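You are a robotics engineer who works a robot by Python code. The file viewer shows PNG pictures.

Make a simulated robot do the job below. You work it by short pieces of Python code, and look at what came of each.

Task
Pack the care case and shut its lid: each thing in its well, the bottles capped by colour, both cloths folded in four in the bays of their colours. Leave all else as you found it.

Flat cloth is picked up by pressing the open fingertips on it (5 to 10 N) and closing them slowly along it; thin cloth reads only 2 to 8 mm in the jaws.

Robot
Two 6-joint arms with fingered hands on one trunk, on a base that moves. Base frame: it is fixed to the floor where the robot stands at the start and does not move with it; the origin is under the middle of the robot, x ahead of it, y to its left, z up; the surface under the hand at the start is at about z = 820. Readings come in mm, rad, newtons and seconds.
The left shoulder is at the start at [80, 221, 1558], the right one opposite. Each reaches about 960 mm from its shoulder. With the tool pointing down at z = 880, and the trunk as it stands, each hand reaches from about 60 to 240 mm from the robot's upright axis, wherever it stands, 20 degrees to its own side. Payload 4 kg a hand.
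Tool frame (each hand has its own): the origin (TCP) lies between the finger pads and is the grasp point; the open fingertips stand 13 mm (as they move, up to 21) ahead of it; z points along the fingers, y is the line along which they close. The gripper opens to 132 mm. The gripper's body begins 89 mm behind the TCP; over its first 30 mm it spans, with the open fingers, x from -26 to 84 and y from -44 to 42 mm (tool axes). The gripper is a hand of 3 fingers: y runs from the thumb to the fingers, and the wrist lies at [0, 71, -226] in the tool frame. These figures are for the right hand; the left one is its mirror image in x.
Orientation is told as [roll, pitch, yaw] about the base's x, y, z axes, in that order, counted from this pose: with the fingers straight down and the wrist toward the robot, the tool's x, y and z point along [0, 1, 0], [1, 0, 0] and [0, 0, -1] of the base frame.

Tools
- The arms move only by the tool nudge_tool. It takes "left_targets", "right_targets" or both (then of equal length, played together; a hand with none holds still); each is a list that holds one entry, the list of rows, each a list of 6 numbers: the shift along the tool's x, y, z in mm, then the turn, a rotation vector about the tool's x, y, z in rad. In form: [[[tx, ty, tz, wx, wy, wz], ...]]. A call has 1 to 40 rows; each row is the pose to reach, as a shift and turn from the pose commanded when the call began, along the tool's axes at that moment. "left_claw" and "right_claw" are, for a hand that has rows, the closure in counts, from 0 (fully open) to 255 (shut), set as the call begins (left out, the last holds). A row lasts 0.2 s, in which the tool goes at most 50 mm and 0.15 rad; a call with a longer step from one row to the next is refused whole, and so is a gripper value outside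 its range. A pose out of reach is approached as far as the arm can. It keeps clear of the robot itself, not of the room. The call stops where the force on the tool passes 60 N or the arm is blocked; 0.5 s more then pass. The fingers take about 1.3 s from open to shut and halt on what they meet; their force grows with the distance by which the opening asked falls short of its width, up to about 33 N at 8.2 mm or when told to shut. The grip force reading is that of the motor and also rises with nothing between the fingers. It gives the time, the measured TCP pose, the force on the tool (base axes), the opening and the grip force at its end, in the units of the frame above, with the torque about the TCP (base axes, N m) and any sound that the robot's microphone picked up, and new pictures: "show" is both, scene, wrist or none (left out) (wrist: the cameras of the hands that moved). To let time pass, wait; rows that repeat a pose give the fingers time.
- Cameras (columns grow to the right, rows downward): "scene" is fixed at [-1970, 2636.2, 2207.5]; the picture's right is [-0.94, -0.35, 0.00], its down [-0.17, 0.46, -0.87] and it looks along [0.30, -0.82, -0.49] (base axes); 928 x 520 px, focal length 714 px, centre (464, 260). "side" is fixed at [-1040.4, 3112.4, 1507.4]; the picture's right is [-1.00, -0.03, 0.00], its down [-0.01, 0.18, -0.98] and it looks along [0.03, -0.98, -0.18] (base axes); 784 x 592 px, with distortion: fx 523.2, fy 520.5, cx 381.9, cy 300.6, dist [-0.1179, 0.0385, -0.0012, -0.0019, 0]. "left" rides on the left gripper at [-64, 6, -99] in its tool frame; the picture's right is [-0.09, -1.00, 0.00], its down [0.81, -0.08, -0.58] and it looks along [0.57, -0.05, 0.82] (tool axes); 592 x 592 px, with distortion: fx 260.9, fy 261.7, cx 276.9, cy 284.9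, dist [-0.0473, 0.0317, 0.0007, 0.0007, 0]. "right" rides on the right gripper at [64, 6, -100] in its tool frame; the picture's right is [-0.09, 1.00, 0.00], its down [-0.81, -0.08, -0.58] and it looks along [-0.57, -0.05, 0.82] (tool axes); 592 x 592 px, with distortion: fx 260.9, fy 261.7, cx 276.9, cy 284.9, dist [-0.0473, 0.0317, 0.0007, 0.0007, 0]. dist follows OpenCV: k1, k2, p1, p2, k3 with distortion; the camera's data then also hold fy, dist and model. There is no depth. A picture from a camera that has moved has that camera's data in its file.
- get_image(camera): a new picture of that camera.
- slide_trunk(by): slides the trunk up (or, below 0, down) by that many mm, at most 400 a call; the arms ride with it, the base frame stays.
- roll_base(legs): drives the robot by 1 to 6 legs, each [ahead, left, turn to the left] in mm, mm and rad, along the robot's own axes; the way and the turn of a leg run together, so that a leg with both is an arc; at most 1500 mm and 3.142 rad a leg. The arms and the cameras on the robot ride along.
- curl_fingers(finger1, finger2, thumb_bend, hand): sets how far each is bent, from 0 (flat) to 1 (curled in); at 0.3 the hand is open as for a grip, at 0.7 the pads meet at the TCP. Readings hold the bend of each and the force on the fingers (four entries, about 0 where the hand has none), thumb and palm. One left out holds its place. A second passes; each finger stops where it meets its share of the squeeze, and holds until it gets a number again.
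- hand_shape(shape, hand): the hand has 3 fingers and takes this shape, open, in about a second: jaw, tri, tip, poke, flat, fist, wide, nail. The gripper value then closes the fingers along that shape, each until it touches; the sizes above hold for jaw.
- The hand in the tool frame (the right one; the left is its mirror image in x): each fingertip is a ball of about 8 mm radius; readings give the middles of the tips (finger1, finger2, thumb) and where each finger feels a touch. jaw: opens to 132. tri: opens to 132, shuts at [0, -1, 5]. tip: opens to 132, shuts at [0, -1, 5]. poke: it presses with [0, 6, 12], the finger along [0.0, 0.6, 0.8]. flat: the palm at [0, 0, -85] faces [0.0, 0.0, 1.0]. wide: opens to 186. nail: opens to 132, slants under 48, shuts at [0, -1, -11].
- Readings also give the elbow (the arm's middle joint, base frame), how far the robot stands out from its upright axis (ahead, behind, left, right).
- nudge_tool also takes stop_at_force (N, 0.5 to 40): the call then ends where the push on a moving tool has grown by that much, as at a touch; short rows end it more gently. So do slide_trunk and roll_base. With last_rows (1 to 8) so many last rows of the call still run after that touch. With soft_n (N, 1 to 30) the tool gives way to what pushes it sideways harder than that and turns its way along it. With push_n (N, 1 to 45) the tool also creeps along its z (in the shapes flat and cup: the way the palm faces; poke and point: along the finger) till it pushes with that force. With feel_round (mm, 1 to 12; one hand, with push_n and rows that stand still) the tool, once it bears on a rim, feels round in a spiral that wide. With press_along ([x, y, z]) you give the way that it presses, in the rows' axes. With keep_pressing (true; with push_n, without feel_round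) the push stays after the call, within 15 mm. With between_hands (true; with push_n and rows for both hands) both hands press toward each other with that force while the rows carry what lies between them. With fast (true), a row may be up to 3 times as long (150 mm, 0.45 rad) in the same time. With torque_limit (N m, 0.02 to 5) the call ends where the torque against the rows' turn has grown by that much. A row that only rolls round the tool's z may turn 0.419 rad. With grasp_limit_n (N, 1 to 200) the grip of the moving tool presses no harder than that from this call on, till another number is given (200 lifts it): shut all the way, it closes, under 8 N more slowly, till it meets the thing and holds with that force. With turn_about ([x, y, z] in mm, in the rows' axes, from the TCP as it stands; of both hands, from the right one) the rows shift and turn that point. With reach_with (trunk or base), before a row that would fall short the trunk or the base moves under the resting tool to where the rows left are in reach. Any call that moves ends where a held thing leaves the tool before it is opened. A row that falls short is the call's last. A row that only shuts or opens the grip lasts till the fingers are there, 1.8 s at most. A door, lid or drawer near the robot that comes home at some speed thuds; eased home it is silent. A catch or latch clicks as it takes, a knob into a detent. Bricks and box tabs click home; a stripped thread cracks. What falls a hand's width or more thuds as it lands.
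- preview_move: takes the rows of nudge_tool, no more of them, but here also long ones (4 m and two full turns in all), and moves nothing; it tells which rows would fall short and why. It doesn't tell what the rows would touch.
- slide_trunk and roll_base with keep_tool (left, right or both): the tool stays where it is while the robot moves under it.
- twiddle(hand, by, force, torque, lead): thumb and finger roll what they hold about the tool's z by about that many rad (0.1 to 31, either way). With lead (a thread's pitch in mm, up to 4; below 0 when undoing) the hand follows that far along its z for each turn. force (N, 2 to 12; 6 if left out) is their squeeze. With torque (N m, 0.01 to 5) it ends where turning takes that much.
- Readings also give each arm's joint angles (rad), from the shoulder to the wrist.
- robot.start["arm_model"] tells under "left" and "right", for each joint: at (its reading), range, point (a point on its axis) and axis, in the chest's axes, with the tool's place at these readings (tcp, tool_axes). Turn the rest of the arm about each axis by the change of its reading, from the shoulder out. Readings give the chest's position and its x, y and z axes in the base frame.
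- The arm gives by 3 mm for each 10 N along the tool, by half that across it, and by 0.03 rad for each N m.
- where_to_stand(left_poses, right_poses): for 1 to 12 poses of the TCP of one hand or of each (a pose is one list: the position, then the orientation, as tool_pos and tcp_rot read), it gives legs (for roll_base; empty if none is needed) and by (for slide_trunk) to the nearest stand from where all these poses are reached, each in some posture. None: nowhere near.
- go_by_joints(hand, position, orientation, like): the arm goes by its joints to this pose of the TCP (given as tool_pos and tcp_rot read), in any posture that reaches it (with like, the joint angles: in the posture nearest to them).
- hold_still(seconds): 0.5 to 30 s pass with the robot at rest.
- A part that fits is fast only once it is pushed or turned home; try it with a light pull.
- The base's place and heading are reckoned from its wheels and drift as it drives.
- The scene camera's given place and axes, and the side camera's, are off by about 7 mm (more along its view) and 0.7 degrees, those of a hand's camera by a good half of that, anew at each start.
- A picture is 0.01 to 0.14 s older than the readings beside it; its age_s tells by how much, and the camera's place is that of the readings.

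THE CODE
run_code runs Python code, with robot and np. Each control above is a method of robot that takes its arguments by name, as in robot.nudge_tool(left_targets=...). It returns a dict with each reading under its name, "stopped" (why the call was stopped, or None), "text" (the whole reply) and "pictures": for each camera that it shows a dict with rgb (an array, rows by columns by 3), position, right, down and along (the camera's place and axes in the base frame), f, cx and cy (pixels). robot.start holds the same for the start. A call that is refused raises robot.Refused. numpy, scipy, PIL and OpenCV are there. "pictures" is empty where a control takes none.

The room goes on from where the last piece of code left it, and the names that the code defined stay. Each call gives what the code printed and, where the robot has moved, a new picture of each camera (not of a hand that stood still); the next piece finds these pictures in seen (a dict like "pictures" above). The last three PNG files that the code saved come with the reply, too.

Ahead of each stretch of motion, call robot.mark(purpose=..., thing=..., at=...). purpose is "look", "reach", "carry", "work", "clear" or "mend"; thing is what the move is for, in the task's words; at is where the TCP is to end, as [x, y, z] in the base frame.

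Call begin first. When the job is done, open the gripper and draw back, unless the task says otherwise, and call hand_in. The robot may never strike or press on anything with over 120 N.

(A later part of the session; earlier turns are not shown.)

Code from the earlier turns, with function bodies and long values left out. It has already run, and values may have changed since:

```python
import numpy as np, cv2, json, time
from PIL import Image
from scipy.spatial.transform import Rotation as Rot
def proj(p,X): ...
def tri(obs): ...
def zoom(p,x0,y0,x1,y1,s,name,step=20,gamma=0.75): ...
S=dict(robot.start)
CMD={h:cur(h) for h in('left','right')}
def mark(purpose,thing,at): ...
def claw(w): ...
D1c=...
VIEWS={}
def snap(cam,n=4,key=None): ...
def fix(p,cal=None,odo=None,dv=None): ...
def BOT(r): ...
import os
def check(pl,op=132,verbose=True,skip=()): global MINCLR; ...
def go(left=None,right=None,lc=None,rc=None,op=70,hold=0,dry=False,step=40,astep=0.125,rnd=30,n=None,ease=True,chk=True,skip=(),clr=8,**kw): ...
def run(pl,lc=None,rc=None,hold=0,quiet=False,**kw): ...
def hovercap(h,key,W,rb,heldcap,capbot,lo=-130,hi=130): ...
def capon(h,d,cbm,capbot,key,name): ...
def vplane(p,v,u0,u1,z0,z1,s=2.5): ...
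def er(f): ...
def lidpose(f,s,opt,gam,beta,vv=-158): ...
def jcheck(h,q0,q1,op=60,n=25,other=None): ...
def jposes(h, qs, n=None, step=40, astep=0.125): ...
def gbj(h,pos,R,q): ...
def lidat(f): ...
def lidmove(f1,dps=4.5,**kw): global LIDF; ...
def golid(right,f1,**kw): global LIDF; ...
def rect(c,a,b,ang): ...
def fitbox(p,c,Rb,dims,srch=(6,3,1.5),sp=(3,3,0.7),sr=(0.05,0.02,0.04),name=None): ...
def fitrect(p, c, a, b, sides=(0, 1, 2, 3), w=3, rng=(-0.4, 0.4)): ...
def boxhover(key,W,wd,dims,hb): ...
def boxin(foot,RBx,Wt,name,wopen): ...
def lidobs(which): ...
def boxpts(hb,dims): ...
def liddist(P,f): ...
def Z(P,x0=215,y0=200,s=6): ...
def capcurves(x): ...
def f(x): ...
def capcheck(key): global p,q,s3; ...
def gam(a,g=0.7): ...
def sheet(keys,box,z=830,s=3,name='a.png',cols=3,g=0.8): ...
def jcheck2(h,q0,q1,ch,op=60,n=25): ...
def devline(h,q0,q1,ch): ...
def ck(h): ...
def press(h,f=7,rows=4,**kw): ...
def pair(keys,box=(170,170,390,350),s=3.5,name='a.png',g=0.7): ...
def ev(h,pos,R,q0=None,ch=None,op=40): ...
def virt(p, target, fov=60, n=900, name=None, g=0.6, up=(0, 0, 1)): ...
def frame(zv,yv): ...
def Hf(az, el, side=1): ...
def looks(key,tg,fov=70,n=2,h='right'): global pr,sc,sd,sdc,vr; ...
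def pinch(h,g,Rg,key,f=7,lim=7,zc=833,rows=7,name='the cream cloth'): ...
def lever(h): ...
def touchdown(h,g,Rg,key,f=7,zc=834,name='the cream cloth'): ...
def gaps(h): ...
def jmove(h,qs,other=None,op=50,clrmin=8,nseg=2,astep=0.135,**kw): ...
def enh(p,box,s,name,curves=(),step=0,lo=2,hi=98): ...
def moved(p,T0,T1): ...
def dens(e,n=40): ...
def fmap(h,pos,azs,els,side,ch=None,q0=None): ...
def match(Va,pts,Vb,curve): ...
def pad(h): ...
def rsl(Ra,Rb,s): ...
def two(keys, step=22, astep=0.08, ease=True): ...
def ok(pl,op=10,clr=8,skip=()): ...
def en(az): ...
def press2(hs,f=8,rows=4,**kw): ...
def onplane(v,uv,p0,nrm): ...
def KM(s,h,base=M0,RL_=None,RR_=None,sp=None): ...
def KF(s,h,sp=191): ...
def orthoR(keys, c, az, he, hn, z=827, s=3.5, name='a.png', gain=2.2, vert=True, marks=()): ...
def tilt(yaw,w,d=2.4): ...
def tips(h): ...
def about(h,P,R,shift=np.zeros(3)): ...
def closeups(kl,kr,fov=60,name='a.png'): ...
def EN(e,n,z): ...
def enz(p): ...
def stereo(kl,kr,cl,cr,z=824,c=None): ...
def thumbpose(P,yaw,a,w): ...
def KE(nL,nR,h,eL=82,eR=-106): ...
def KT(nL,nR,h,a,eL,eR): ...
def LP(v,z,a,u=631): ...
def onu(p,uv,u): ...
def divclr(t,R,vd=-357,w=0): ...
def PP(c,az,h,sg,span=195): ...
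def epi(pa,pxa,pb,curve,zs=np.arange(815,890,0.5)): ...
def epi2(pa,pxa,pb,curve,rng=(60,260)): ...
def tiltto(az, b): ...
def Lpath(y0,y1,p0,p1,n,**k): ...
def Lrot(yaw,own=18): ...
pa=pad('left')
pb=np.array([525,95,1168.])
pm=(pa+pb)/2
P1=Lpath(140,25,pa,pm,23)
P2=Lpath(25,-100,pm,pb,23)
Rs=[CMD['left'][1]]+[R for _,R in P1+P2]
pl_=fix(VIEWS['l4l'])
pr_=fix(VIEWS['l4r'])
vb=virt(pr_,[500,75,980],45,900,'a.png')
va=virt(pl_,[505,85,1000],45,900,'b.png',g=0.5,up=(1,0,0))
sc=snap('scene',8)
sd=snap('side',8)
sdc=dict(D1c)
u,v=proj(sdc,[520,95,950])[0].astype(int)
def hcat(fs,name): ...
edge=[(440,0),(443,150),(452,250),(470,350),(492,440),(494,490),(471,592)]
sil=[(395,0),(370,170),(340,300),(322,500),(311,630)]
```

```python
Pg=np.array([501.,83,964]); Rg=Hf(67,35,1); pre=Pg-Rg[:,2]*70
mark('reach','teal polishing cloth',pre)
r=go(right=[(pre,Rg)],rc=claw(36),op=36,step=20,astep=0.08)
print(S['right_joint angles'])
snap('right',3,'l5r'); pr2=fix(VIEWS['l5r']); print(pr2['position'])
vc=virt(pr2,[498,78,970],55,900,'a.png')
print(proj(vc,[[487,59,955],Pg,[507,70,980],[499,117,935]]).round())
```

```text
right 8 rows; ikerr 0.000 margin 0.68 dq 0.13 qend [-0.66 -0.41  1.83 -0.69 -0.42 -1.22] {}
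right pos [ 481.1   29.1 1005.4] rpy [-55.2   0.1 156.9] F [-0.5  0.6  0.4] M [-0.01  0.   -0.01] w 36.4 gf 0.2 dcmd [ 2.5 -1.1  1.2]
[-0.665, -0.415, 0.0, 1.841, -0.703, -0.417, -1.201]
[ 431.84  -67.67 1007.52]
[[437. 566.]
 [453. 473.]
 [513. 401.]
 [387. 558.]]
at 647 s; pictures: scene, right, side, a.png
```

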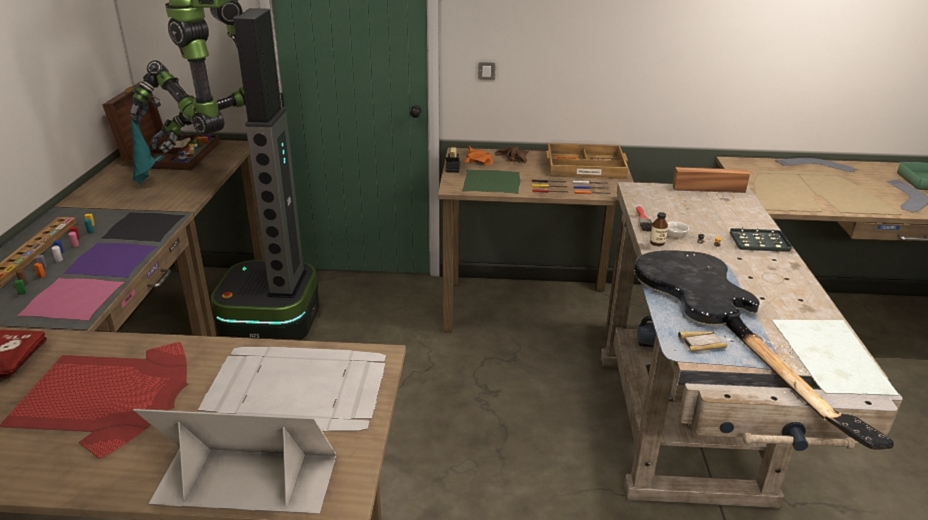

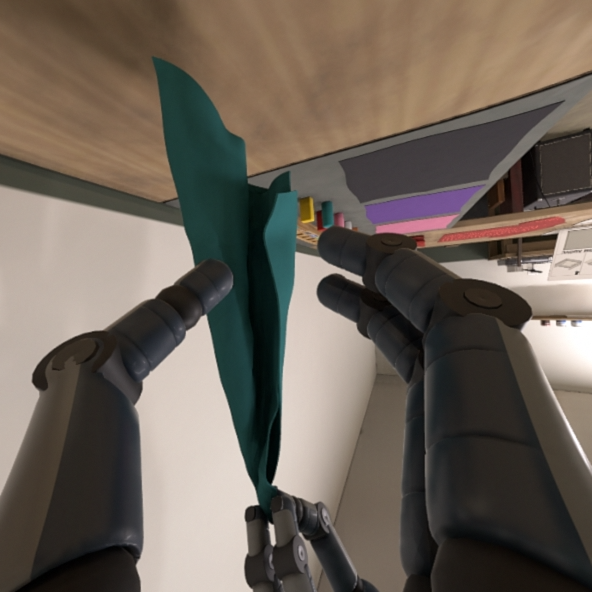

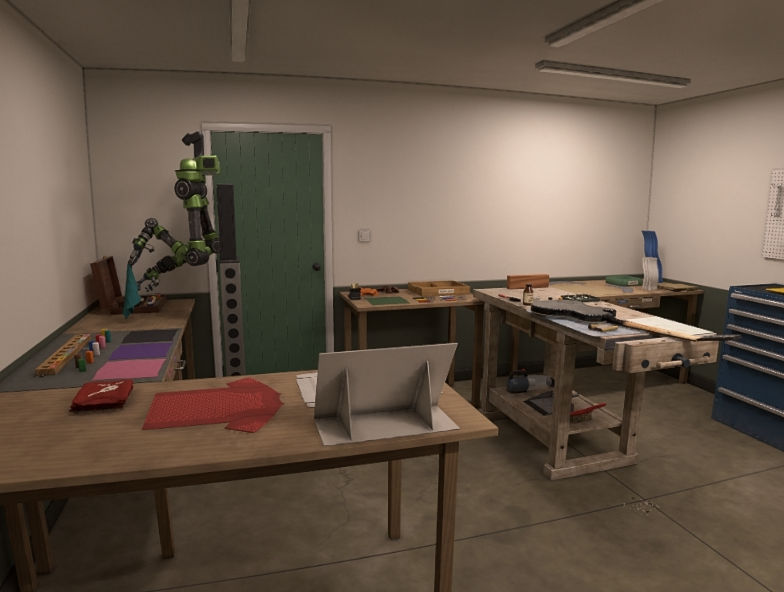

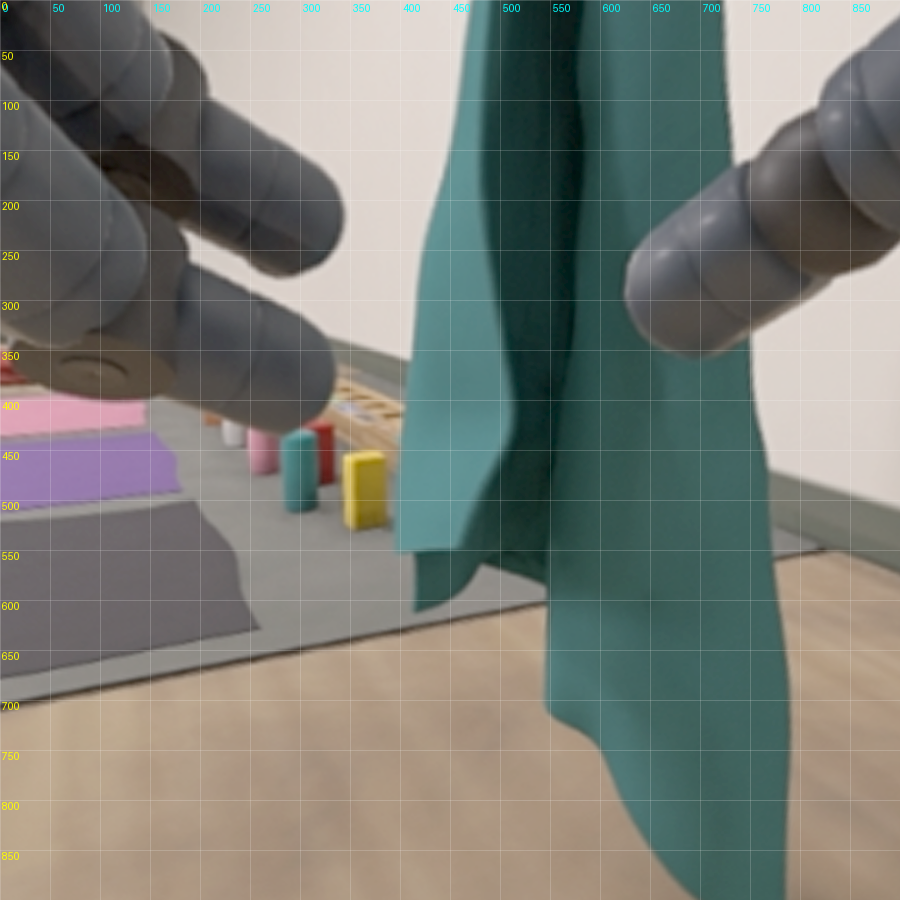

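```python
for nm,pb_,pc in [('C',(471,592),(455,548)),('bend',(311,630),(394,551)),('kink',(494,465),(513,415)),('B',(360,684),(414,611)),('body',(470,770),(546,712))]:
    print(nm,tri([(vb,pb_),(vc,pc)]))
e2=[(485,0),(480,150),(490,260),(505,340),(514,410),(495,470),(455,548)]
for px in [(443,150),(452,250),(470,350),(492,440),(490,510),(480,555)]: print(px,epi2(vb,px,vc,e2,(120,300)))
```

```text
C (array([492.47,  63.6 , 955.48]), [[-0.5, -1.8], [0.2, 1.9]])
bend (array([501.02, 117.12, 935.94]), [[-0.4, -1.9], [0.2, 1.8]])
kink (array([506.94,  69.62, 977.16]), [[-0.3, -1.8], [0.1, 2.0]])
B (array([499.06,  99.71, 927.8 ]), [[-0.5, -1.8], [0.2, 1.8]])
body (array([531.27,  95.21, 898.24]), [[0.5, 1.2], [-0.3, -1.3]])
(443, 150) (array([ 506.5,   82.3, 1038.2]), np.float64(0.5), array([483.,  73.]))
(452, 250) (array([ 504.9,   78.7, 1018.6]), np.float64(0.4), array([483., 184.]))
(470, 350) (array([505.8,  74.8, 999.2]), np.float64(1.1), array([496., 294.]))
(492, 440) (array([506.7,  69.9, 981.7]), np.float64(0.1), array([512., 392.]))
(490, 510) (array([501.8,  66.4, 968.9]), np.float64(0.4), array([496., 467.]))
(480, 555) (array([496.2,  64.4, 961.4]), np.float64(0.2), array([473., 514.]))
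at 647 s; pictures: none, as the robot has not moved
```

```python
Pg=np.array([503.,83,965]); Rg=Hf(68,35,1); Pt=Pg-5*Rg[:,2]
mark('reach','teal polishing cloth',Pt)
r=go(right=[(Pt,Rg)],rc=claw(32),op=32,step=14,astep=0.08)
snap('right',2,'l6r'); pr3=fix(VIEWS['l6r']); print(pad('right'),tips('right').round())
ve=virt(pr3,Pg,55,900,'a.png'); snap('left',2,'l6l'); va=virt(fix(VIEWS['l6l']),[505,85,1000],45,900,'b.png',g=0.5,up=(1,0,0))
print(proj(ve,[[492,64,955.5],Pg,[507,70,977]]).round())
```

```text
right 7 rows; ikerr 0.000 margin 0.75 dq 0.04 qend [-0.74 -0.25  1.61 -0.89 -0.41 -0.99] {}
right pos [504.6  77.8 968.4] rpy [-55.1  -0.1 157.8] F [-0.   0.3 -0.2] M [-0.03 -0.01 -0.04] w 33.3 gf 0.0 dcmd [ 3.2 -1.4  0.5]
[503.  83. 965.] [[482.  84. 956.]
 [487.  97. 975.]
 [529.  71. 965.]]
[[429. 551.]
 [450. 450.]
 [526. 353.]]
at 650 s; pictures: scene, right, side, a.png, b.png
```

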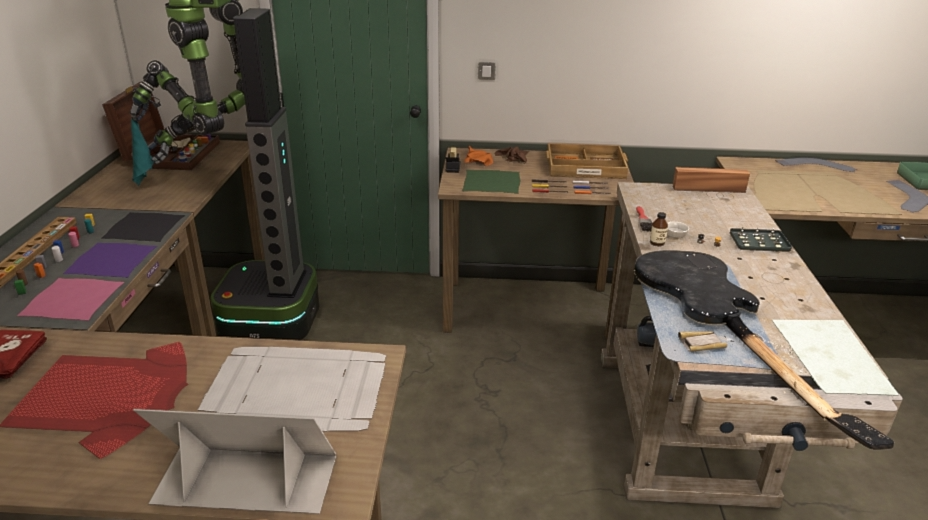

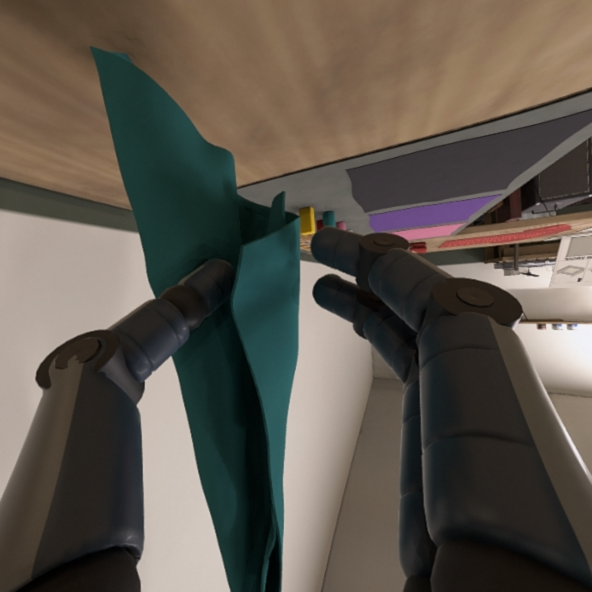

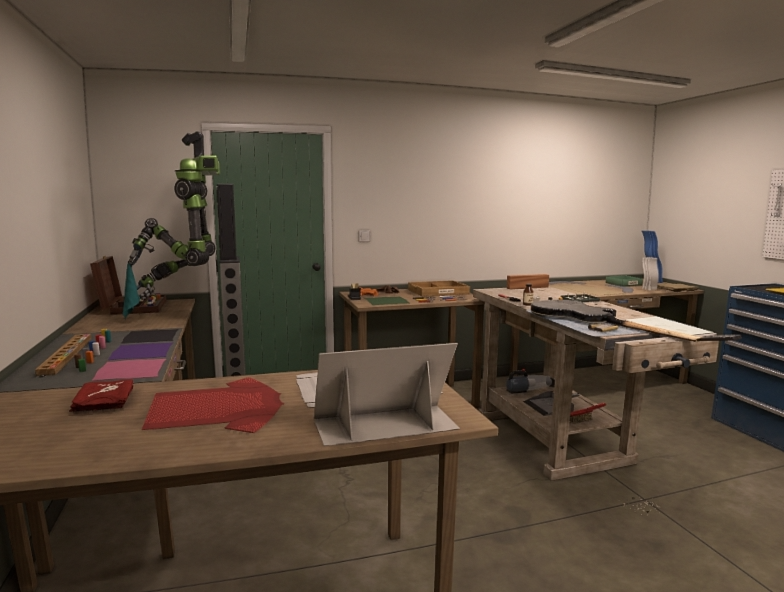

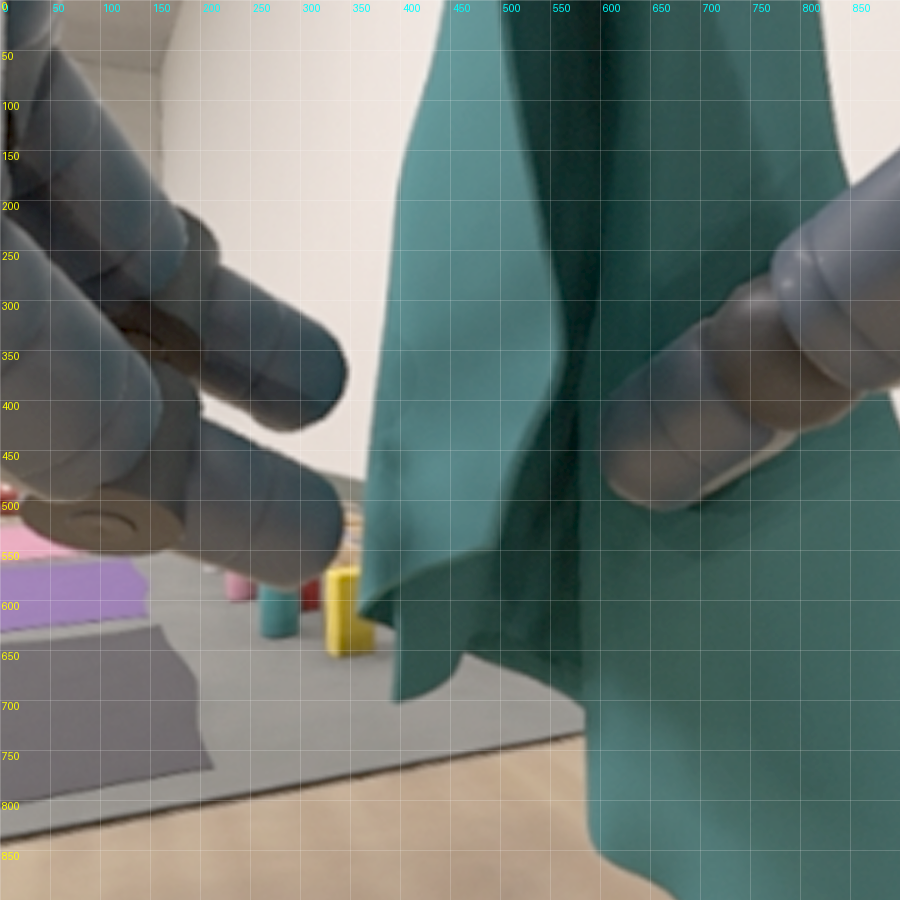

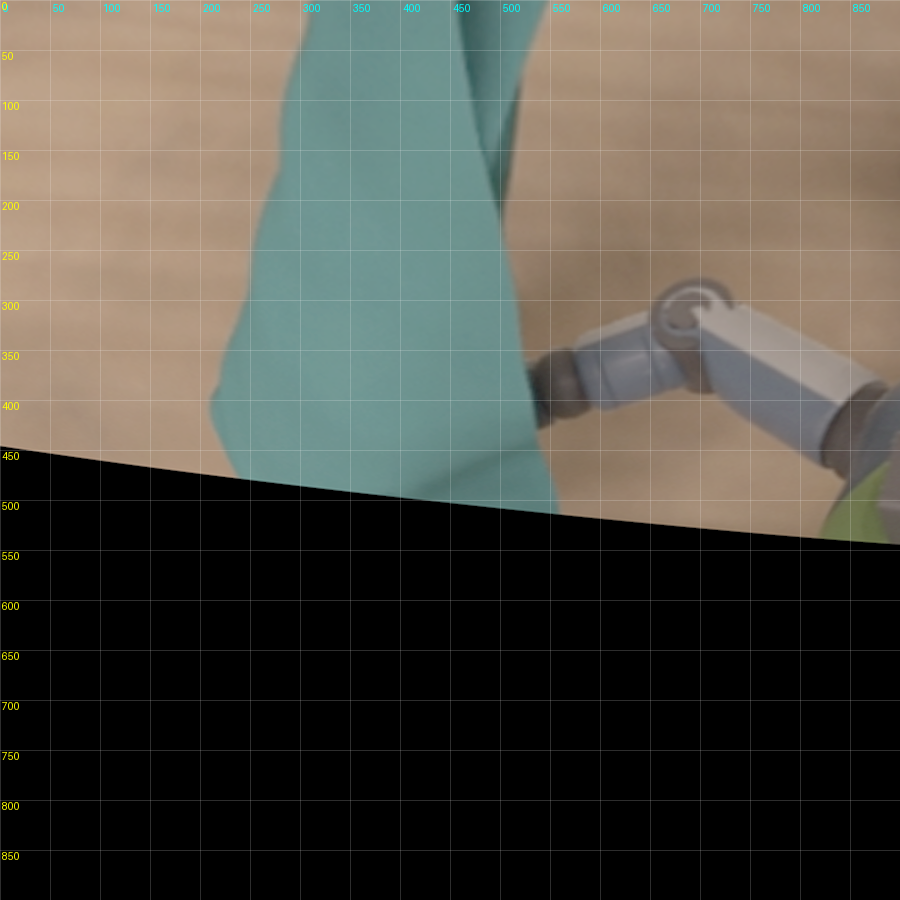

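```python
r=run({'right':[CMD['right']]*9},rc=255,grasp_limit_n=7); print(gaps('right'),gaps('left'),S['right_fingertips'])
snap('right',3,'l7r'); pr3=fix(VIEWS['l7r']); snap('left',2,'l7l')
ve=virt(pr3,Pg,55,900,'a.png'); va=virt(fix(VIEWS['l7l']),[505,85,1000],45,900,'b.png',g=0.5,up=(1,0,0))
print(np.linalg.norm(pad('left')-pad('right')))
```

```text
right pos [504.6  77.7 968.3] rpy [-55.1  -0.1 157.8] F [ 0.4  0.3 -0.1] M [0.02 0.03 0.03] w 0.0 gf 6.7 dcmd [ 3.1 -1.5  0.4]
[12.7 13.3] [ 9.8 10. ] [[12.1, 4.5, 7.3], [-11.8, 5.1, 6.2], [-0.6, -8.2, 5.1]]
204.54094944533722
at 653 s; pictures: scene, right, side, a.png, b.png
```

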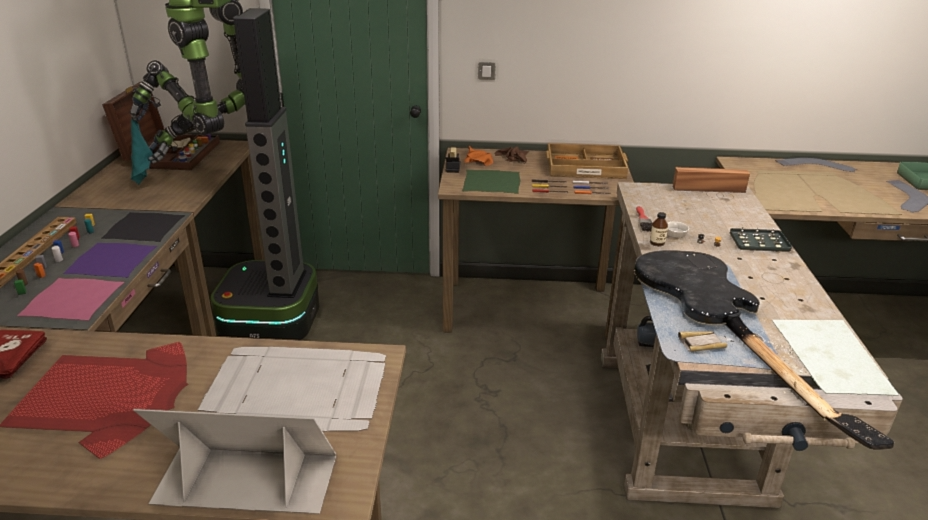

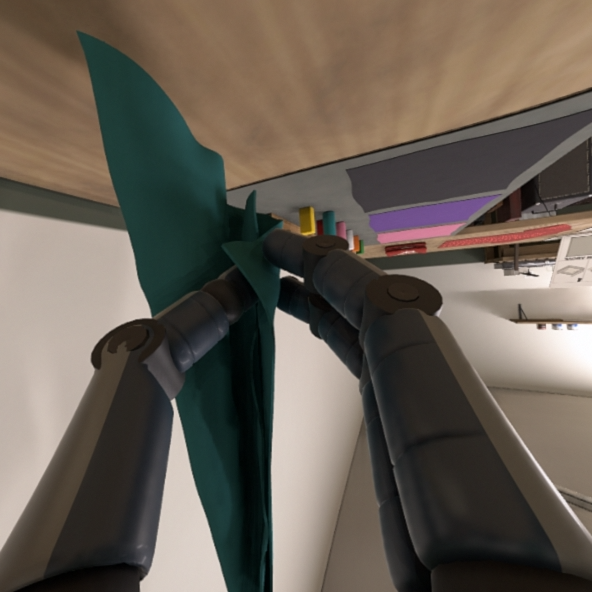

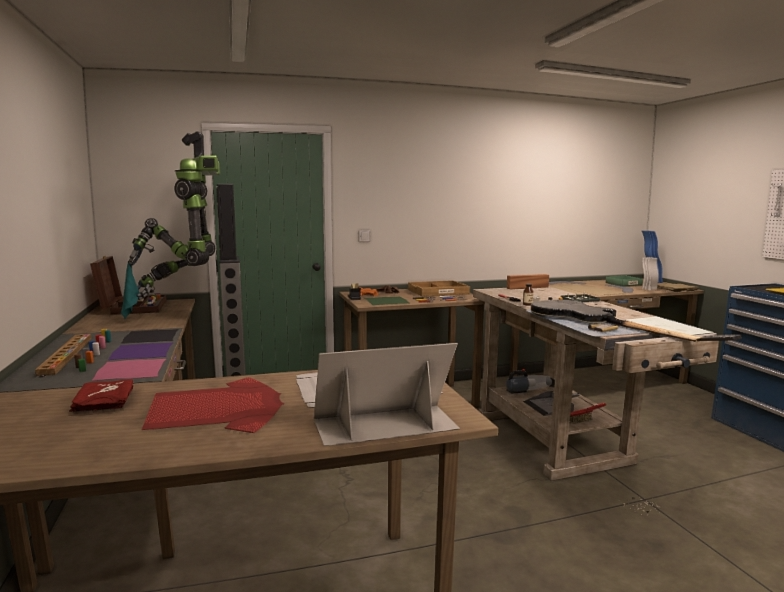

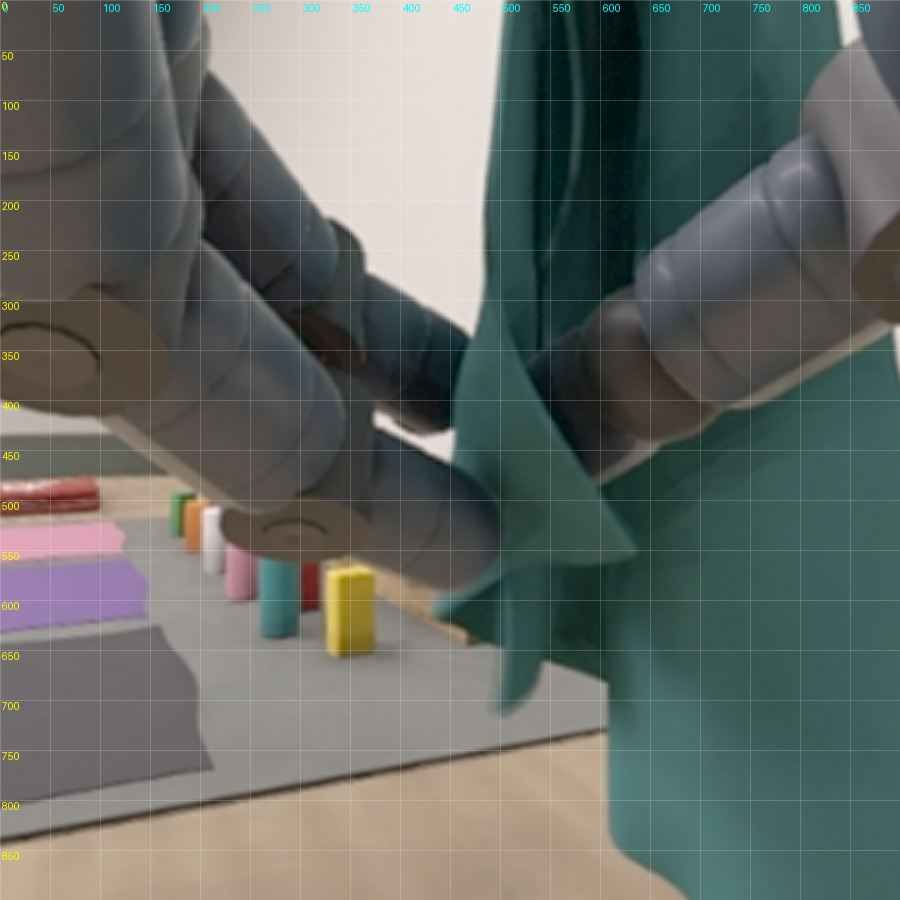

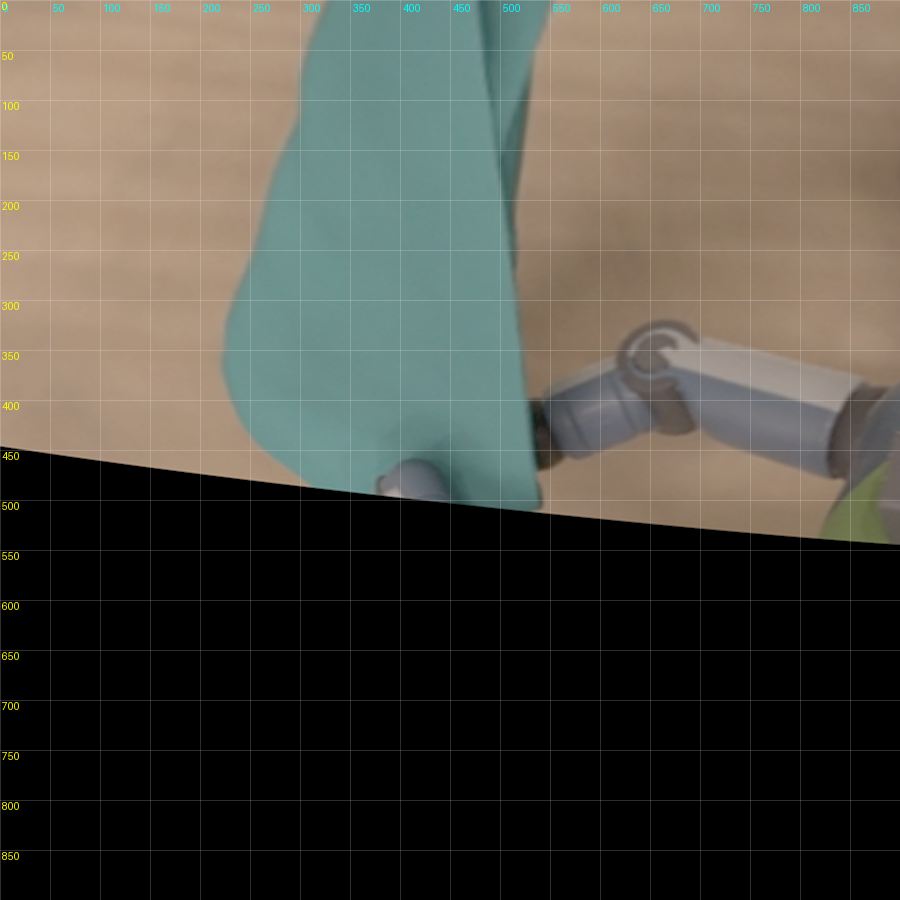

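```python
snap('left',6,'l8l')
zoom(VIEWS['l1l'],230,215,330,325,5,'t1.png',step=20,gamma=0.4); zoom(VIEWS['l8l'],230,215,330,325,5,'t2.png',step=20,gamma=0.4); hcat(['t1.png','t2.png'],'a.png')
virt(fix(VIEWS['l5r']),pad('left'),18,600,'t1.png',g=0.5); virt(fix(VIEWS['l4r']),pad('left'),14,600,'t2.png',g=0.5); hcat(['t1.png','t2.png'],'b.png')
print(S['left_fingertips'],S['left_grasp_force'],S['left_finger forces'],S['left_touch'])
```

```text
[[-12.0, 4.6, 7.1], [12.3, 4.8, 7.2], [-1.0, -5.2, 4.8]] 2.9 [0.0, 0.0, 0.0, 0.0, 0.1, 0.0] [[-14.2, 3.7, 14.2], None, None]
at 656 s; pictures: a.png, b.png
```

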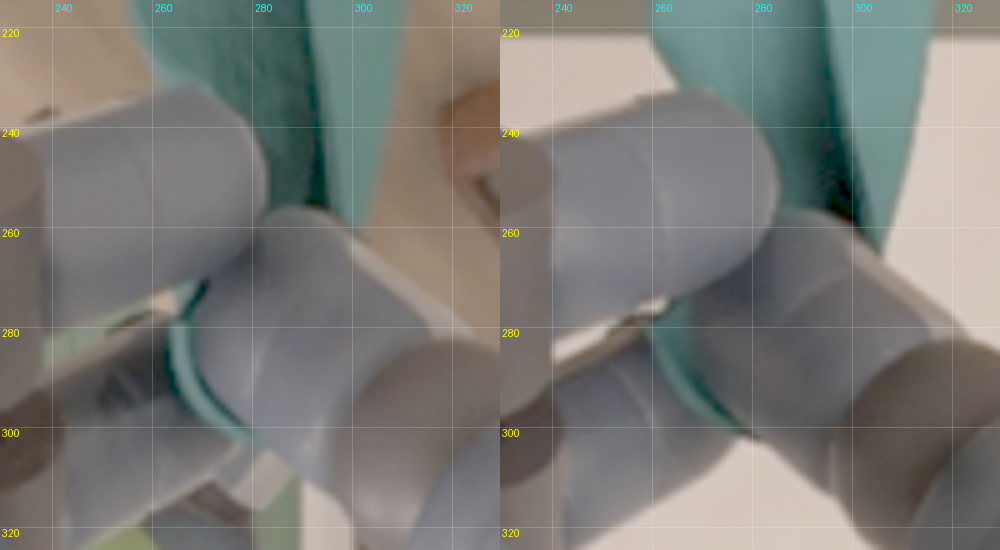

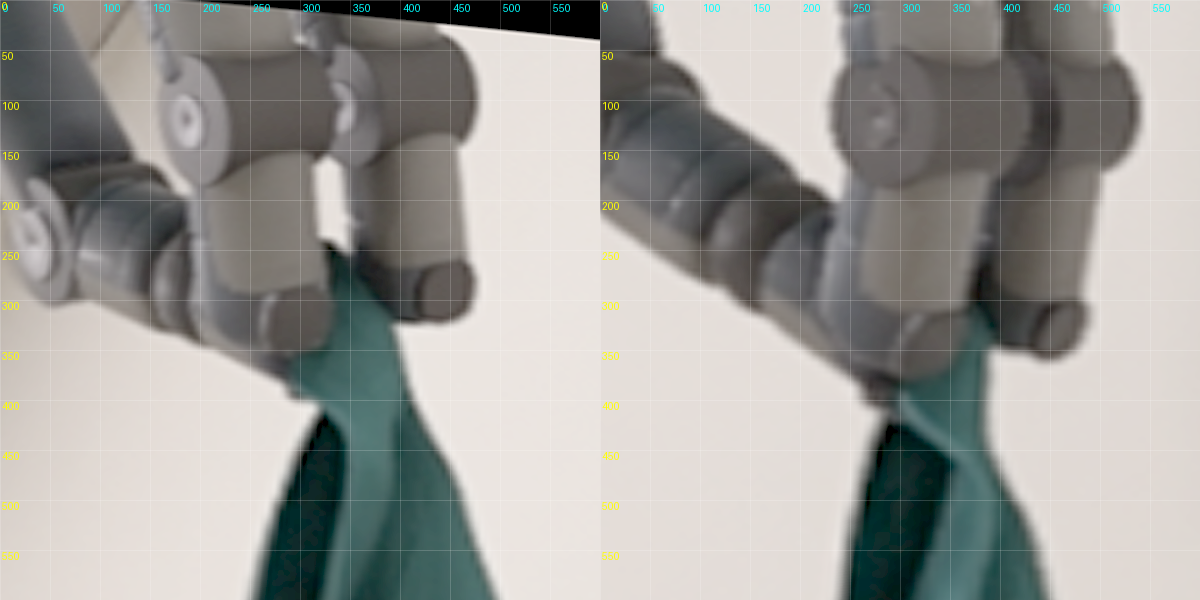

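```python
pL0=pad('left'); pR0=pad('right'); d0=pR0-pL0; print(d0,np.linalg.norm(d0))
AZ=69; e_,n_=en(AZ); pL1=np.array([600,125,1098.])
def spread(s):
    yaw=-100+(135+100)*s; RL=Lrot(yaw,own=0)
    f=np.clip(s*1.0,0,1); phi=np.radians(90*(1-f)); ln=np.linalg.norm(d0)+(190-np.linalg.norm(d0))*min(1,s*6)
    d=-e_*np.cos(phi)-np.array([0,0,np.sin(phi)]); d=d+(d0/np.linalg.norm(d0)-np.array([0,0,-1.]))*(1-s); d*=ln/np.linalg.norm(d)
    zf=np.clip((s-0.5)/0.5,0,1)**1.5
    pL=np.r_[pL0[:2]+(pL1-pL0)[:2]*s,pL0[2]+(pL1[2]-pL0[2])*zf]
    RR=Hf(68+(AZ-68)*s,min(90,35+70*s),1)
    return (pL-5*RL[:,2],RL),(pL+d-5*RR[:,2],RR)
def seg(fn,s0,s1,n):
    w=np.ones(n); w[[0,-1]]=0.25; w[[1,-2]]=0.5; w[[2,-3]]=0.75; ss=s0+(s1-s0)*np.cumsum(w)/w.sum(); A=[fn(s) for s in ss]
    return {'left':[a[0] for a in A],'right':[a[1] for a in A]}
pA=seg(spread,0,0.5,23); pB=seg(spread,0.5,1,24)
Rs=[CMD['left'][1]]+[R for _,R in pA['left']+pB['left']]; print(max(np.linalg.norm(Rot.from_matrix(a.T@b).as_rotvec()) for a,b in zip(Rs[:-1],Rs[1:])))
res=check({h:pA[h]+pB[h] for h in pA},op=10); print(MINCLR)
```

```text
[ -22.  -12. -203.] 204.54094944533722
0.12648300697847958
left 47 rows; ikerr 0.000 margin 0.14 dq 0.14 qend [-0.05  0.06  1.98  0.45 -1.49  2.5 ] {}
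right 47 rows; ikerr 0.000 margin 0.39 dq 0.09 qend [-0.63  0.03  2.02 -0.57 -1.61 -2.29] {}
 arm-arm (67, 'cam', 'wrist', 15)
67
at 656 s; pictures: none, as the robot has not moved
```

```python
mark('work','teal polishing cloth',pB['left'][-1][0])
if ok(pA,op=10):
    r=run(pA,stop_at_force=None) if False else run(pA)
    print(gaps('left'),gaps('right'))
    snap('left',1,'m1l'); snap('right',1,'m1r')
    sd=snap('side',3); sdc=dict(D1c); sdc['rgb']=sd['rgb']; u,v=proj(sdc,[540,60,1000])[0].astype(int); zoom(sd,u-28,v-36,u+28,v+32,13,'b.png',step=5,gamma=0.55)
    virt(fix(VIEWS['m1r']),[550,80,1020],100,900,'a.png')
```

```text
left 23 rows; ikerr 0.000 margin 0.14 dq 0.14 qend [-0.04 -0.24  2.36  0.43 -1.87  0.35] {}
right 23 rows; ikerr 0.000 margin 0.54 dq 0.09 qend [-0.64 -0.2   2.03 -0.45 -1.21 -1.97] {}
 arm-arm (67, 'cam', 'wrist', 15)
left pos [ 558.6  108.2 1171.4] rpy [-35.9 -42.9  31.9] F [ 0.3 -0.1 -0.5] M [-0.    0.03  0.02] w 0.4 gf 2.8 dcmd [ 0.  -2.8  0.4]
right pos [ 506.   -19.8 1044. ] rpy [-20.3  -0.1 158.2] F [0.7 0.3 0. ] M [ 0.01 -0.01 -0.02] w 0.0 gf 6.9 dcmd [ 0.7 -1.3  0.8]
[9.8 9.6] [12.7 14.1]
at 662 s; pictures: scene, right, left, side, b.png, a.png
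```

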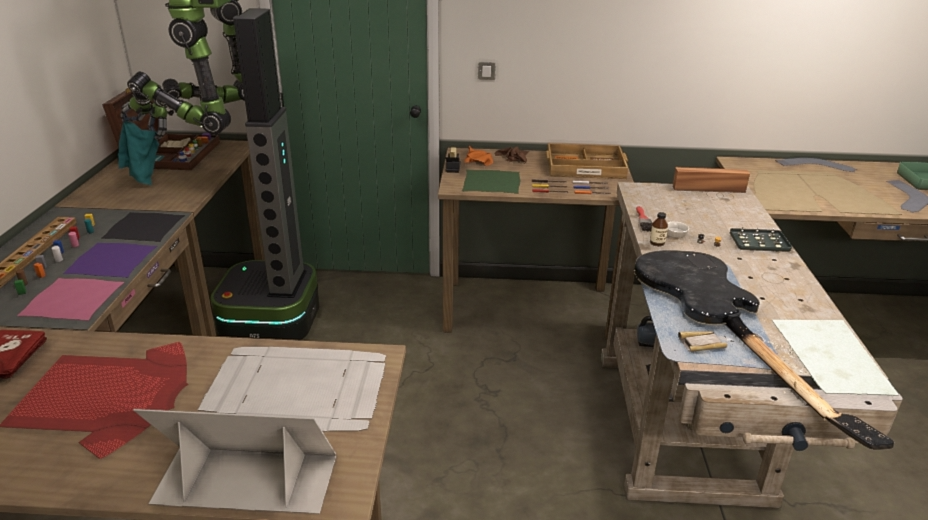

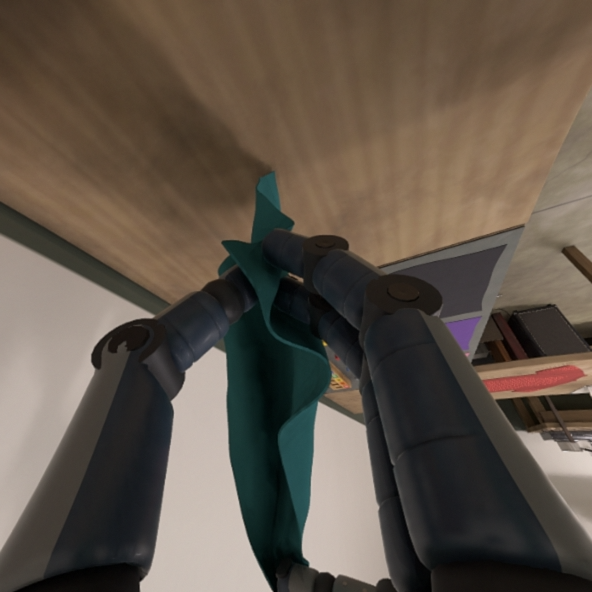

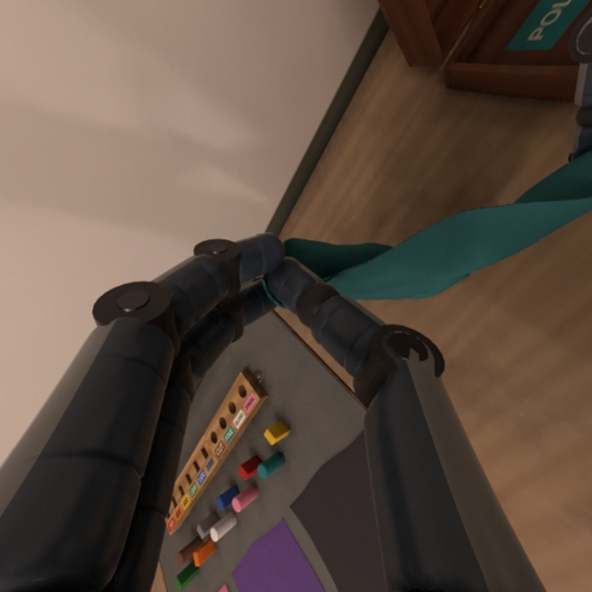

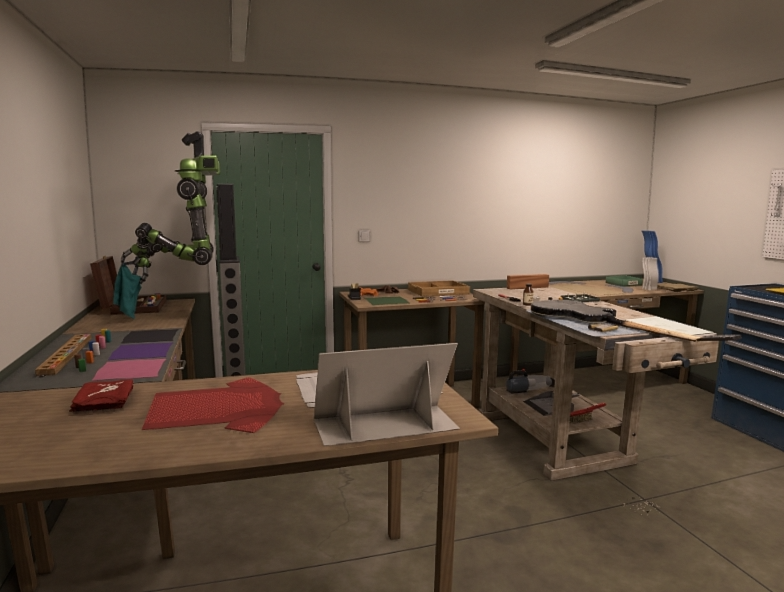

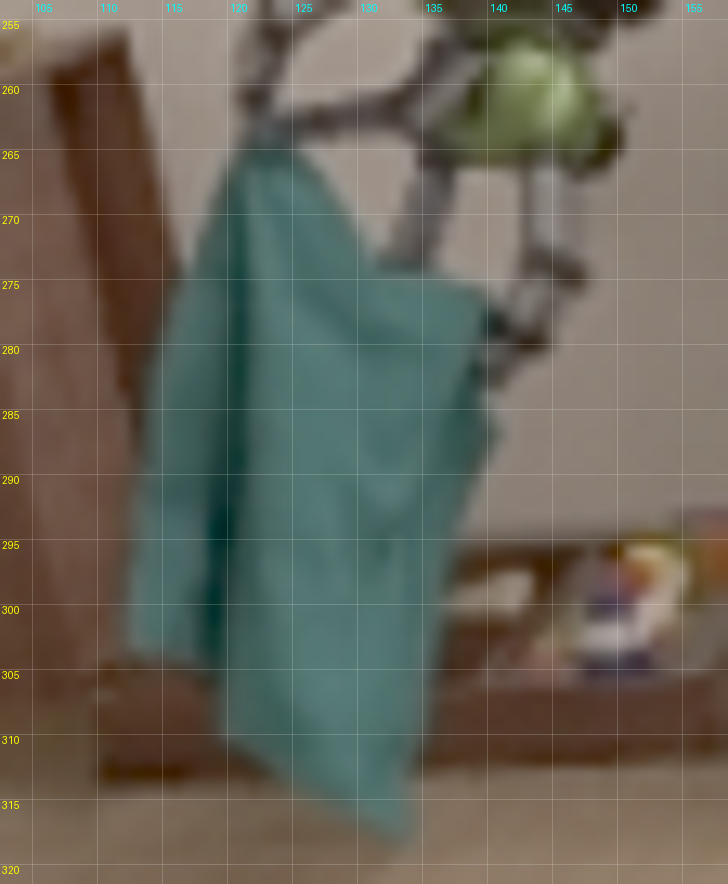

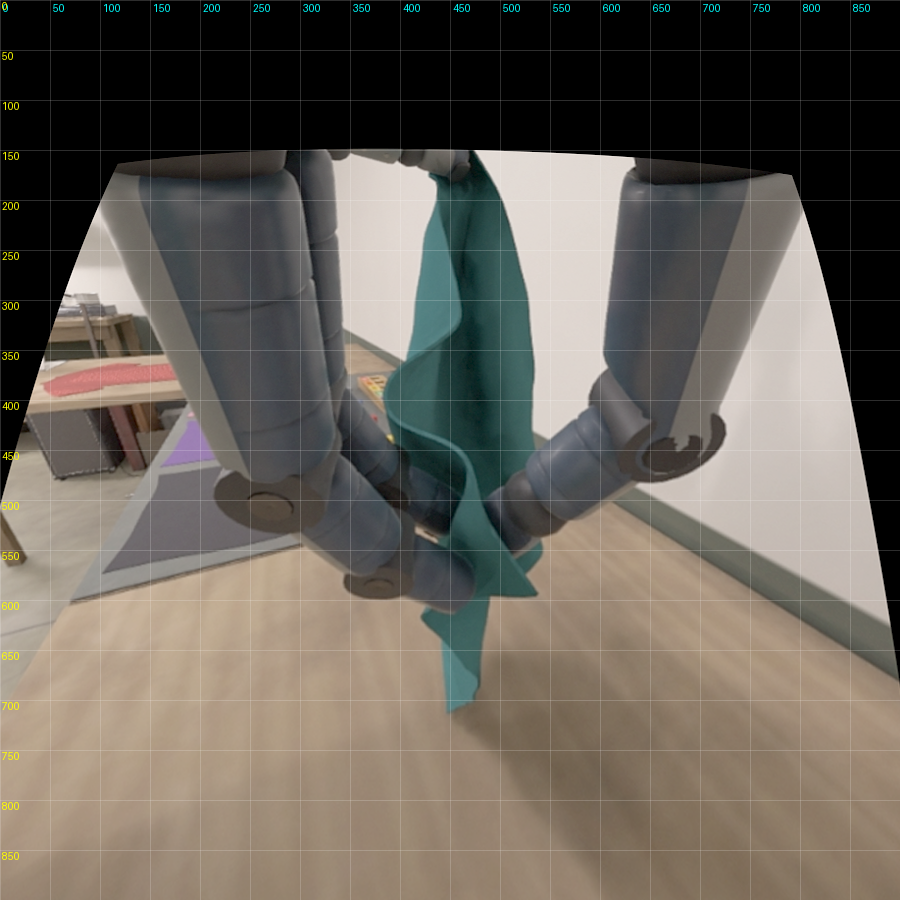

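```python
if ok(pB,op=10):
    r=run(pB,hold=2)
    print(gaps('left'),gaps('right'))
    snap('left',2,'m2l'); snap('right',2,'m2r')
    sd=snap('side',4); sdc=dict(D1c); sdc['rgb']=sd['rgb']; u,v=proj(sdc,[570,40,970])[0].astype(int); zoom(sd,u-22,v-30,u+22,v+28,12,'t1.png',step=5,gamma=0.55)
    sc=snap('scene',4); u,v=proj(sc,[570,40,970])[0].astype(int); zoom(sc,u-28,v-36,u+28,v+34,10,'t2.png',step=5,gamma=0.55); hcat(['t1.png','t2.png'],'c.png')
    virt(fix(VIEWS['m2r']),[565,40,980],80,900,'a.png'); virt(fix(VIEWS['m2l']),[565,40,980],80,900,'b.png')
```

```text
left 24 rows; ikerr 0.000 margin 0.14 dq 0.12 qend [-0.05  0.06  1.98  0.45 -1.49  2.5 ] {}
right 24 rows; ikerr 0.000 margin 0.39 dq 0.04 qend [-0.64  0.03  2.02 -0.57 -1.61 -2.29] {}
 arm-arm (76, 'cam', 'wrist', 0)
left pos [ 600.7  123.8 1103. ] rpy [ -0.3   0.3 134.9] F [-0.7 -1.5 -0.2] M [0.01 0.03 0.  ] w 0.4 gf 2.6 dcmd [ 0.7 -1.2  0. ]
right pos [ 533.3  -53.3 1102.8] rpy [  0.1  -0.2 158.6] F [ 0.1  0.3 -0.3] M [-0.03  0.01  0.  ] w 0.0 gf 6.3 dcmd [ 1.4 -0.9 -0.2]
[9.8 7.9] [12.2 14.1]
at 671 s; pictures: scene, right, left, side, c.png, a.png, b.png
```

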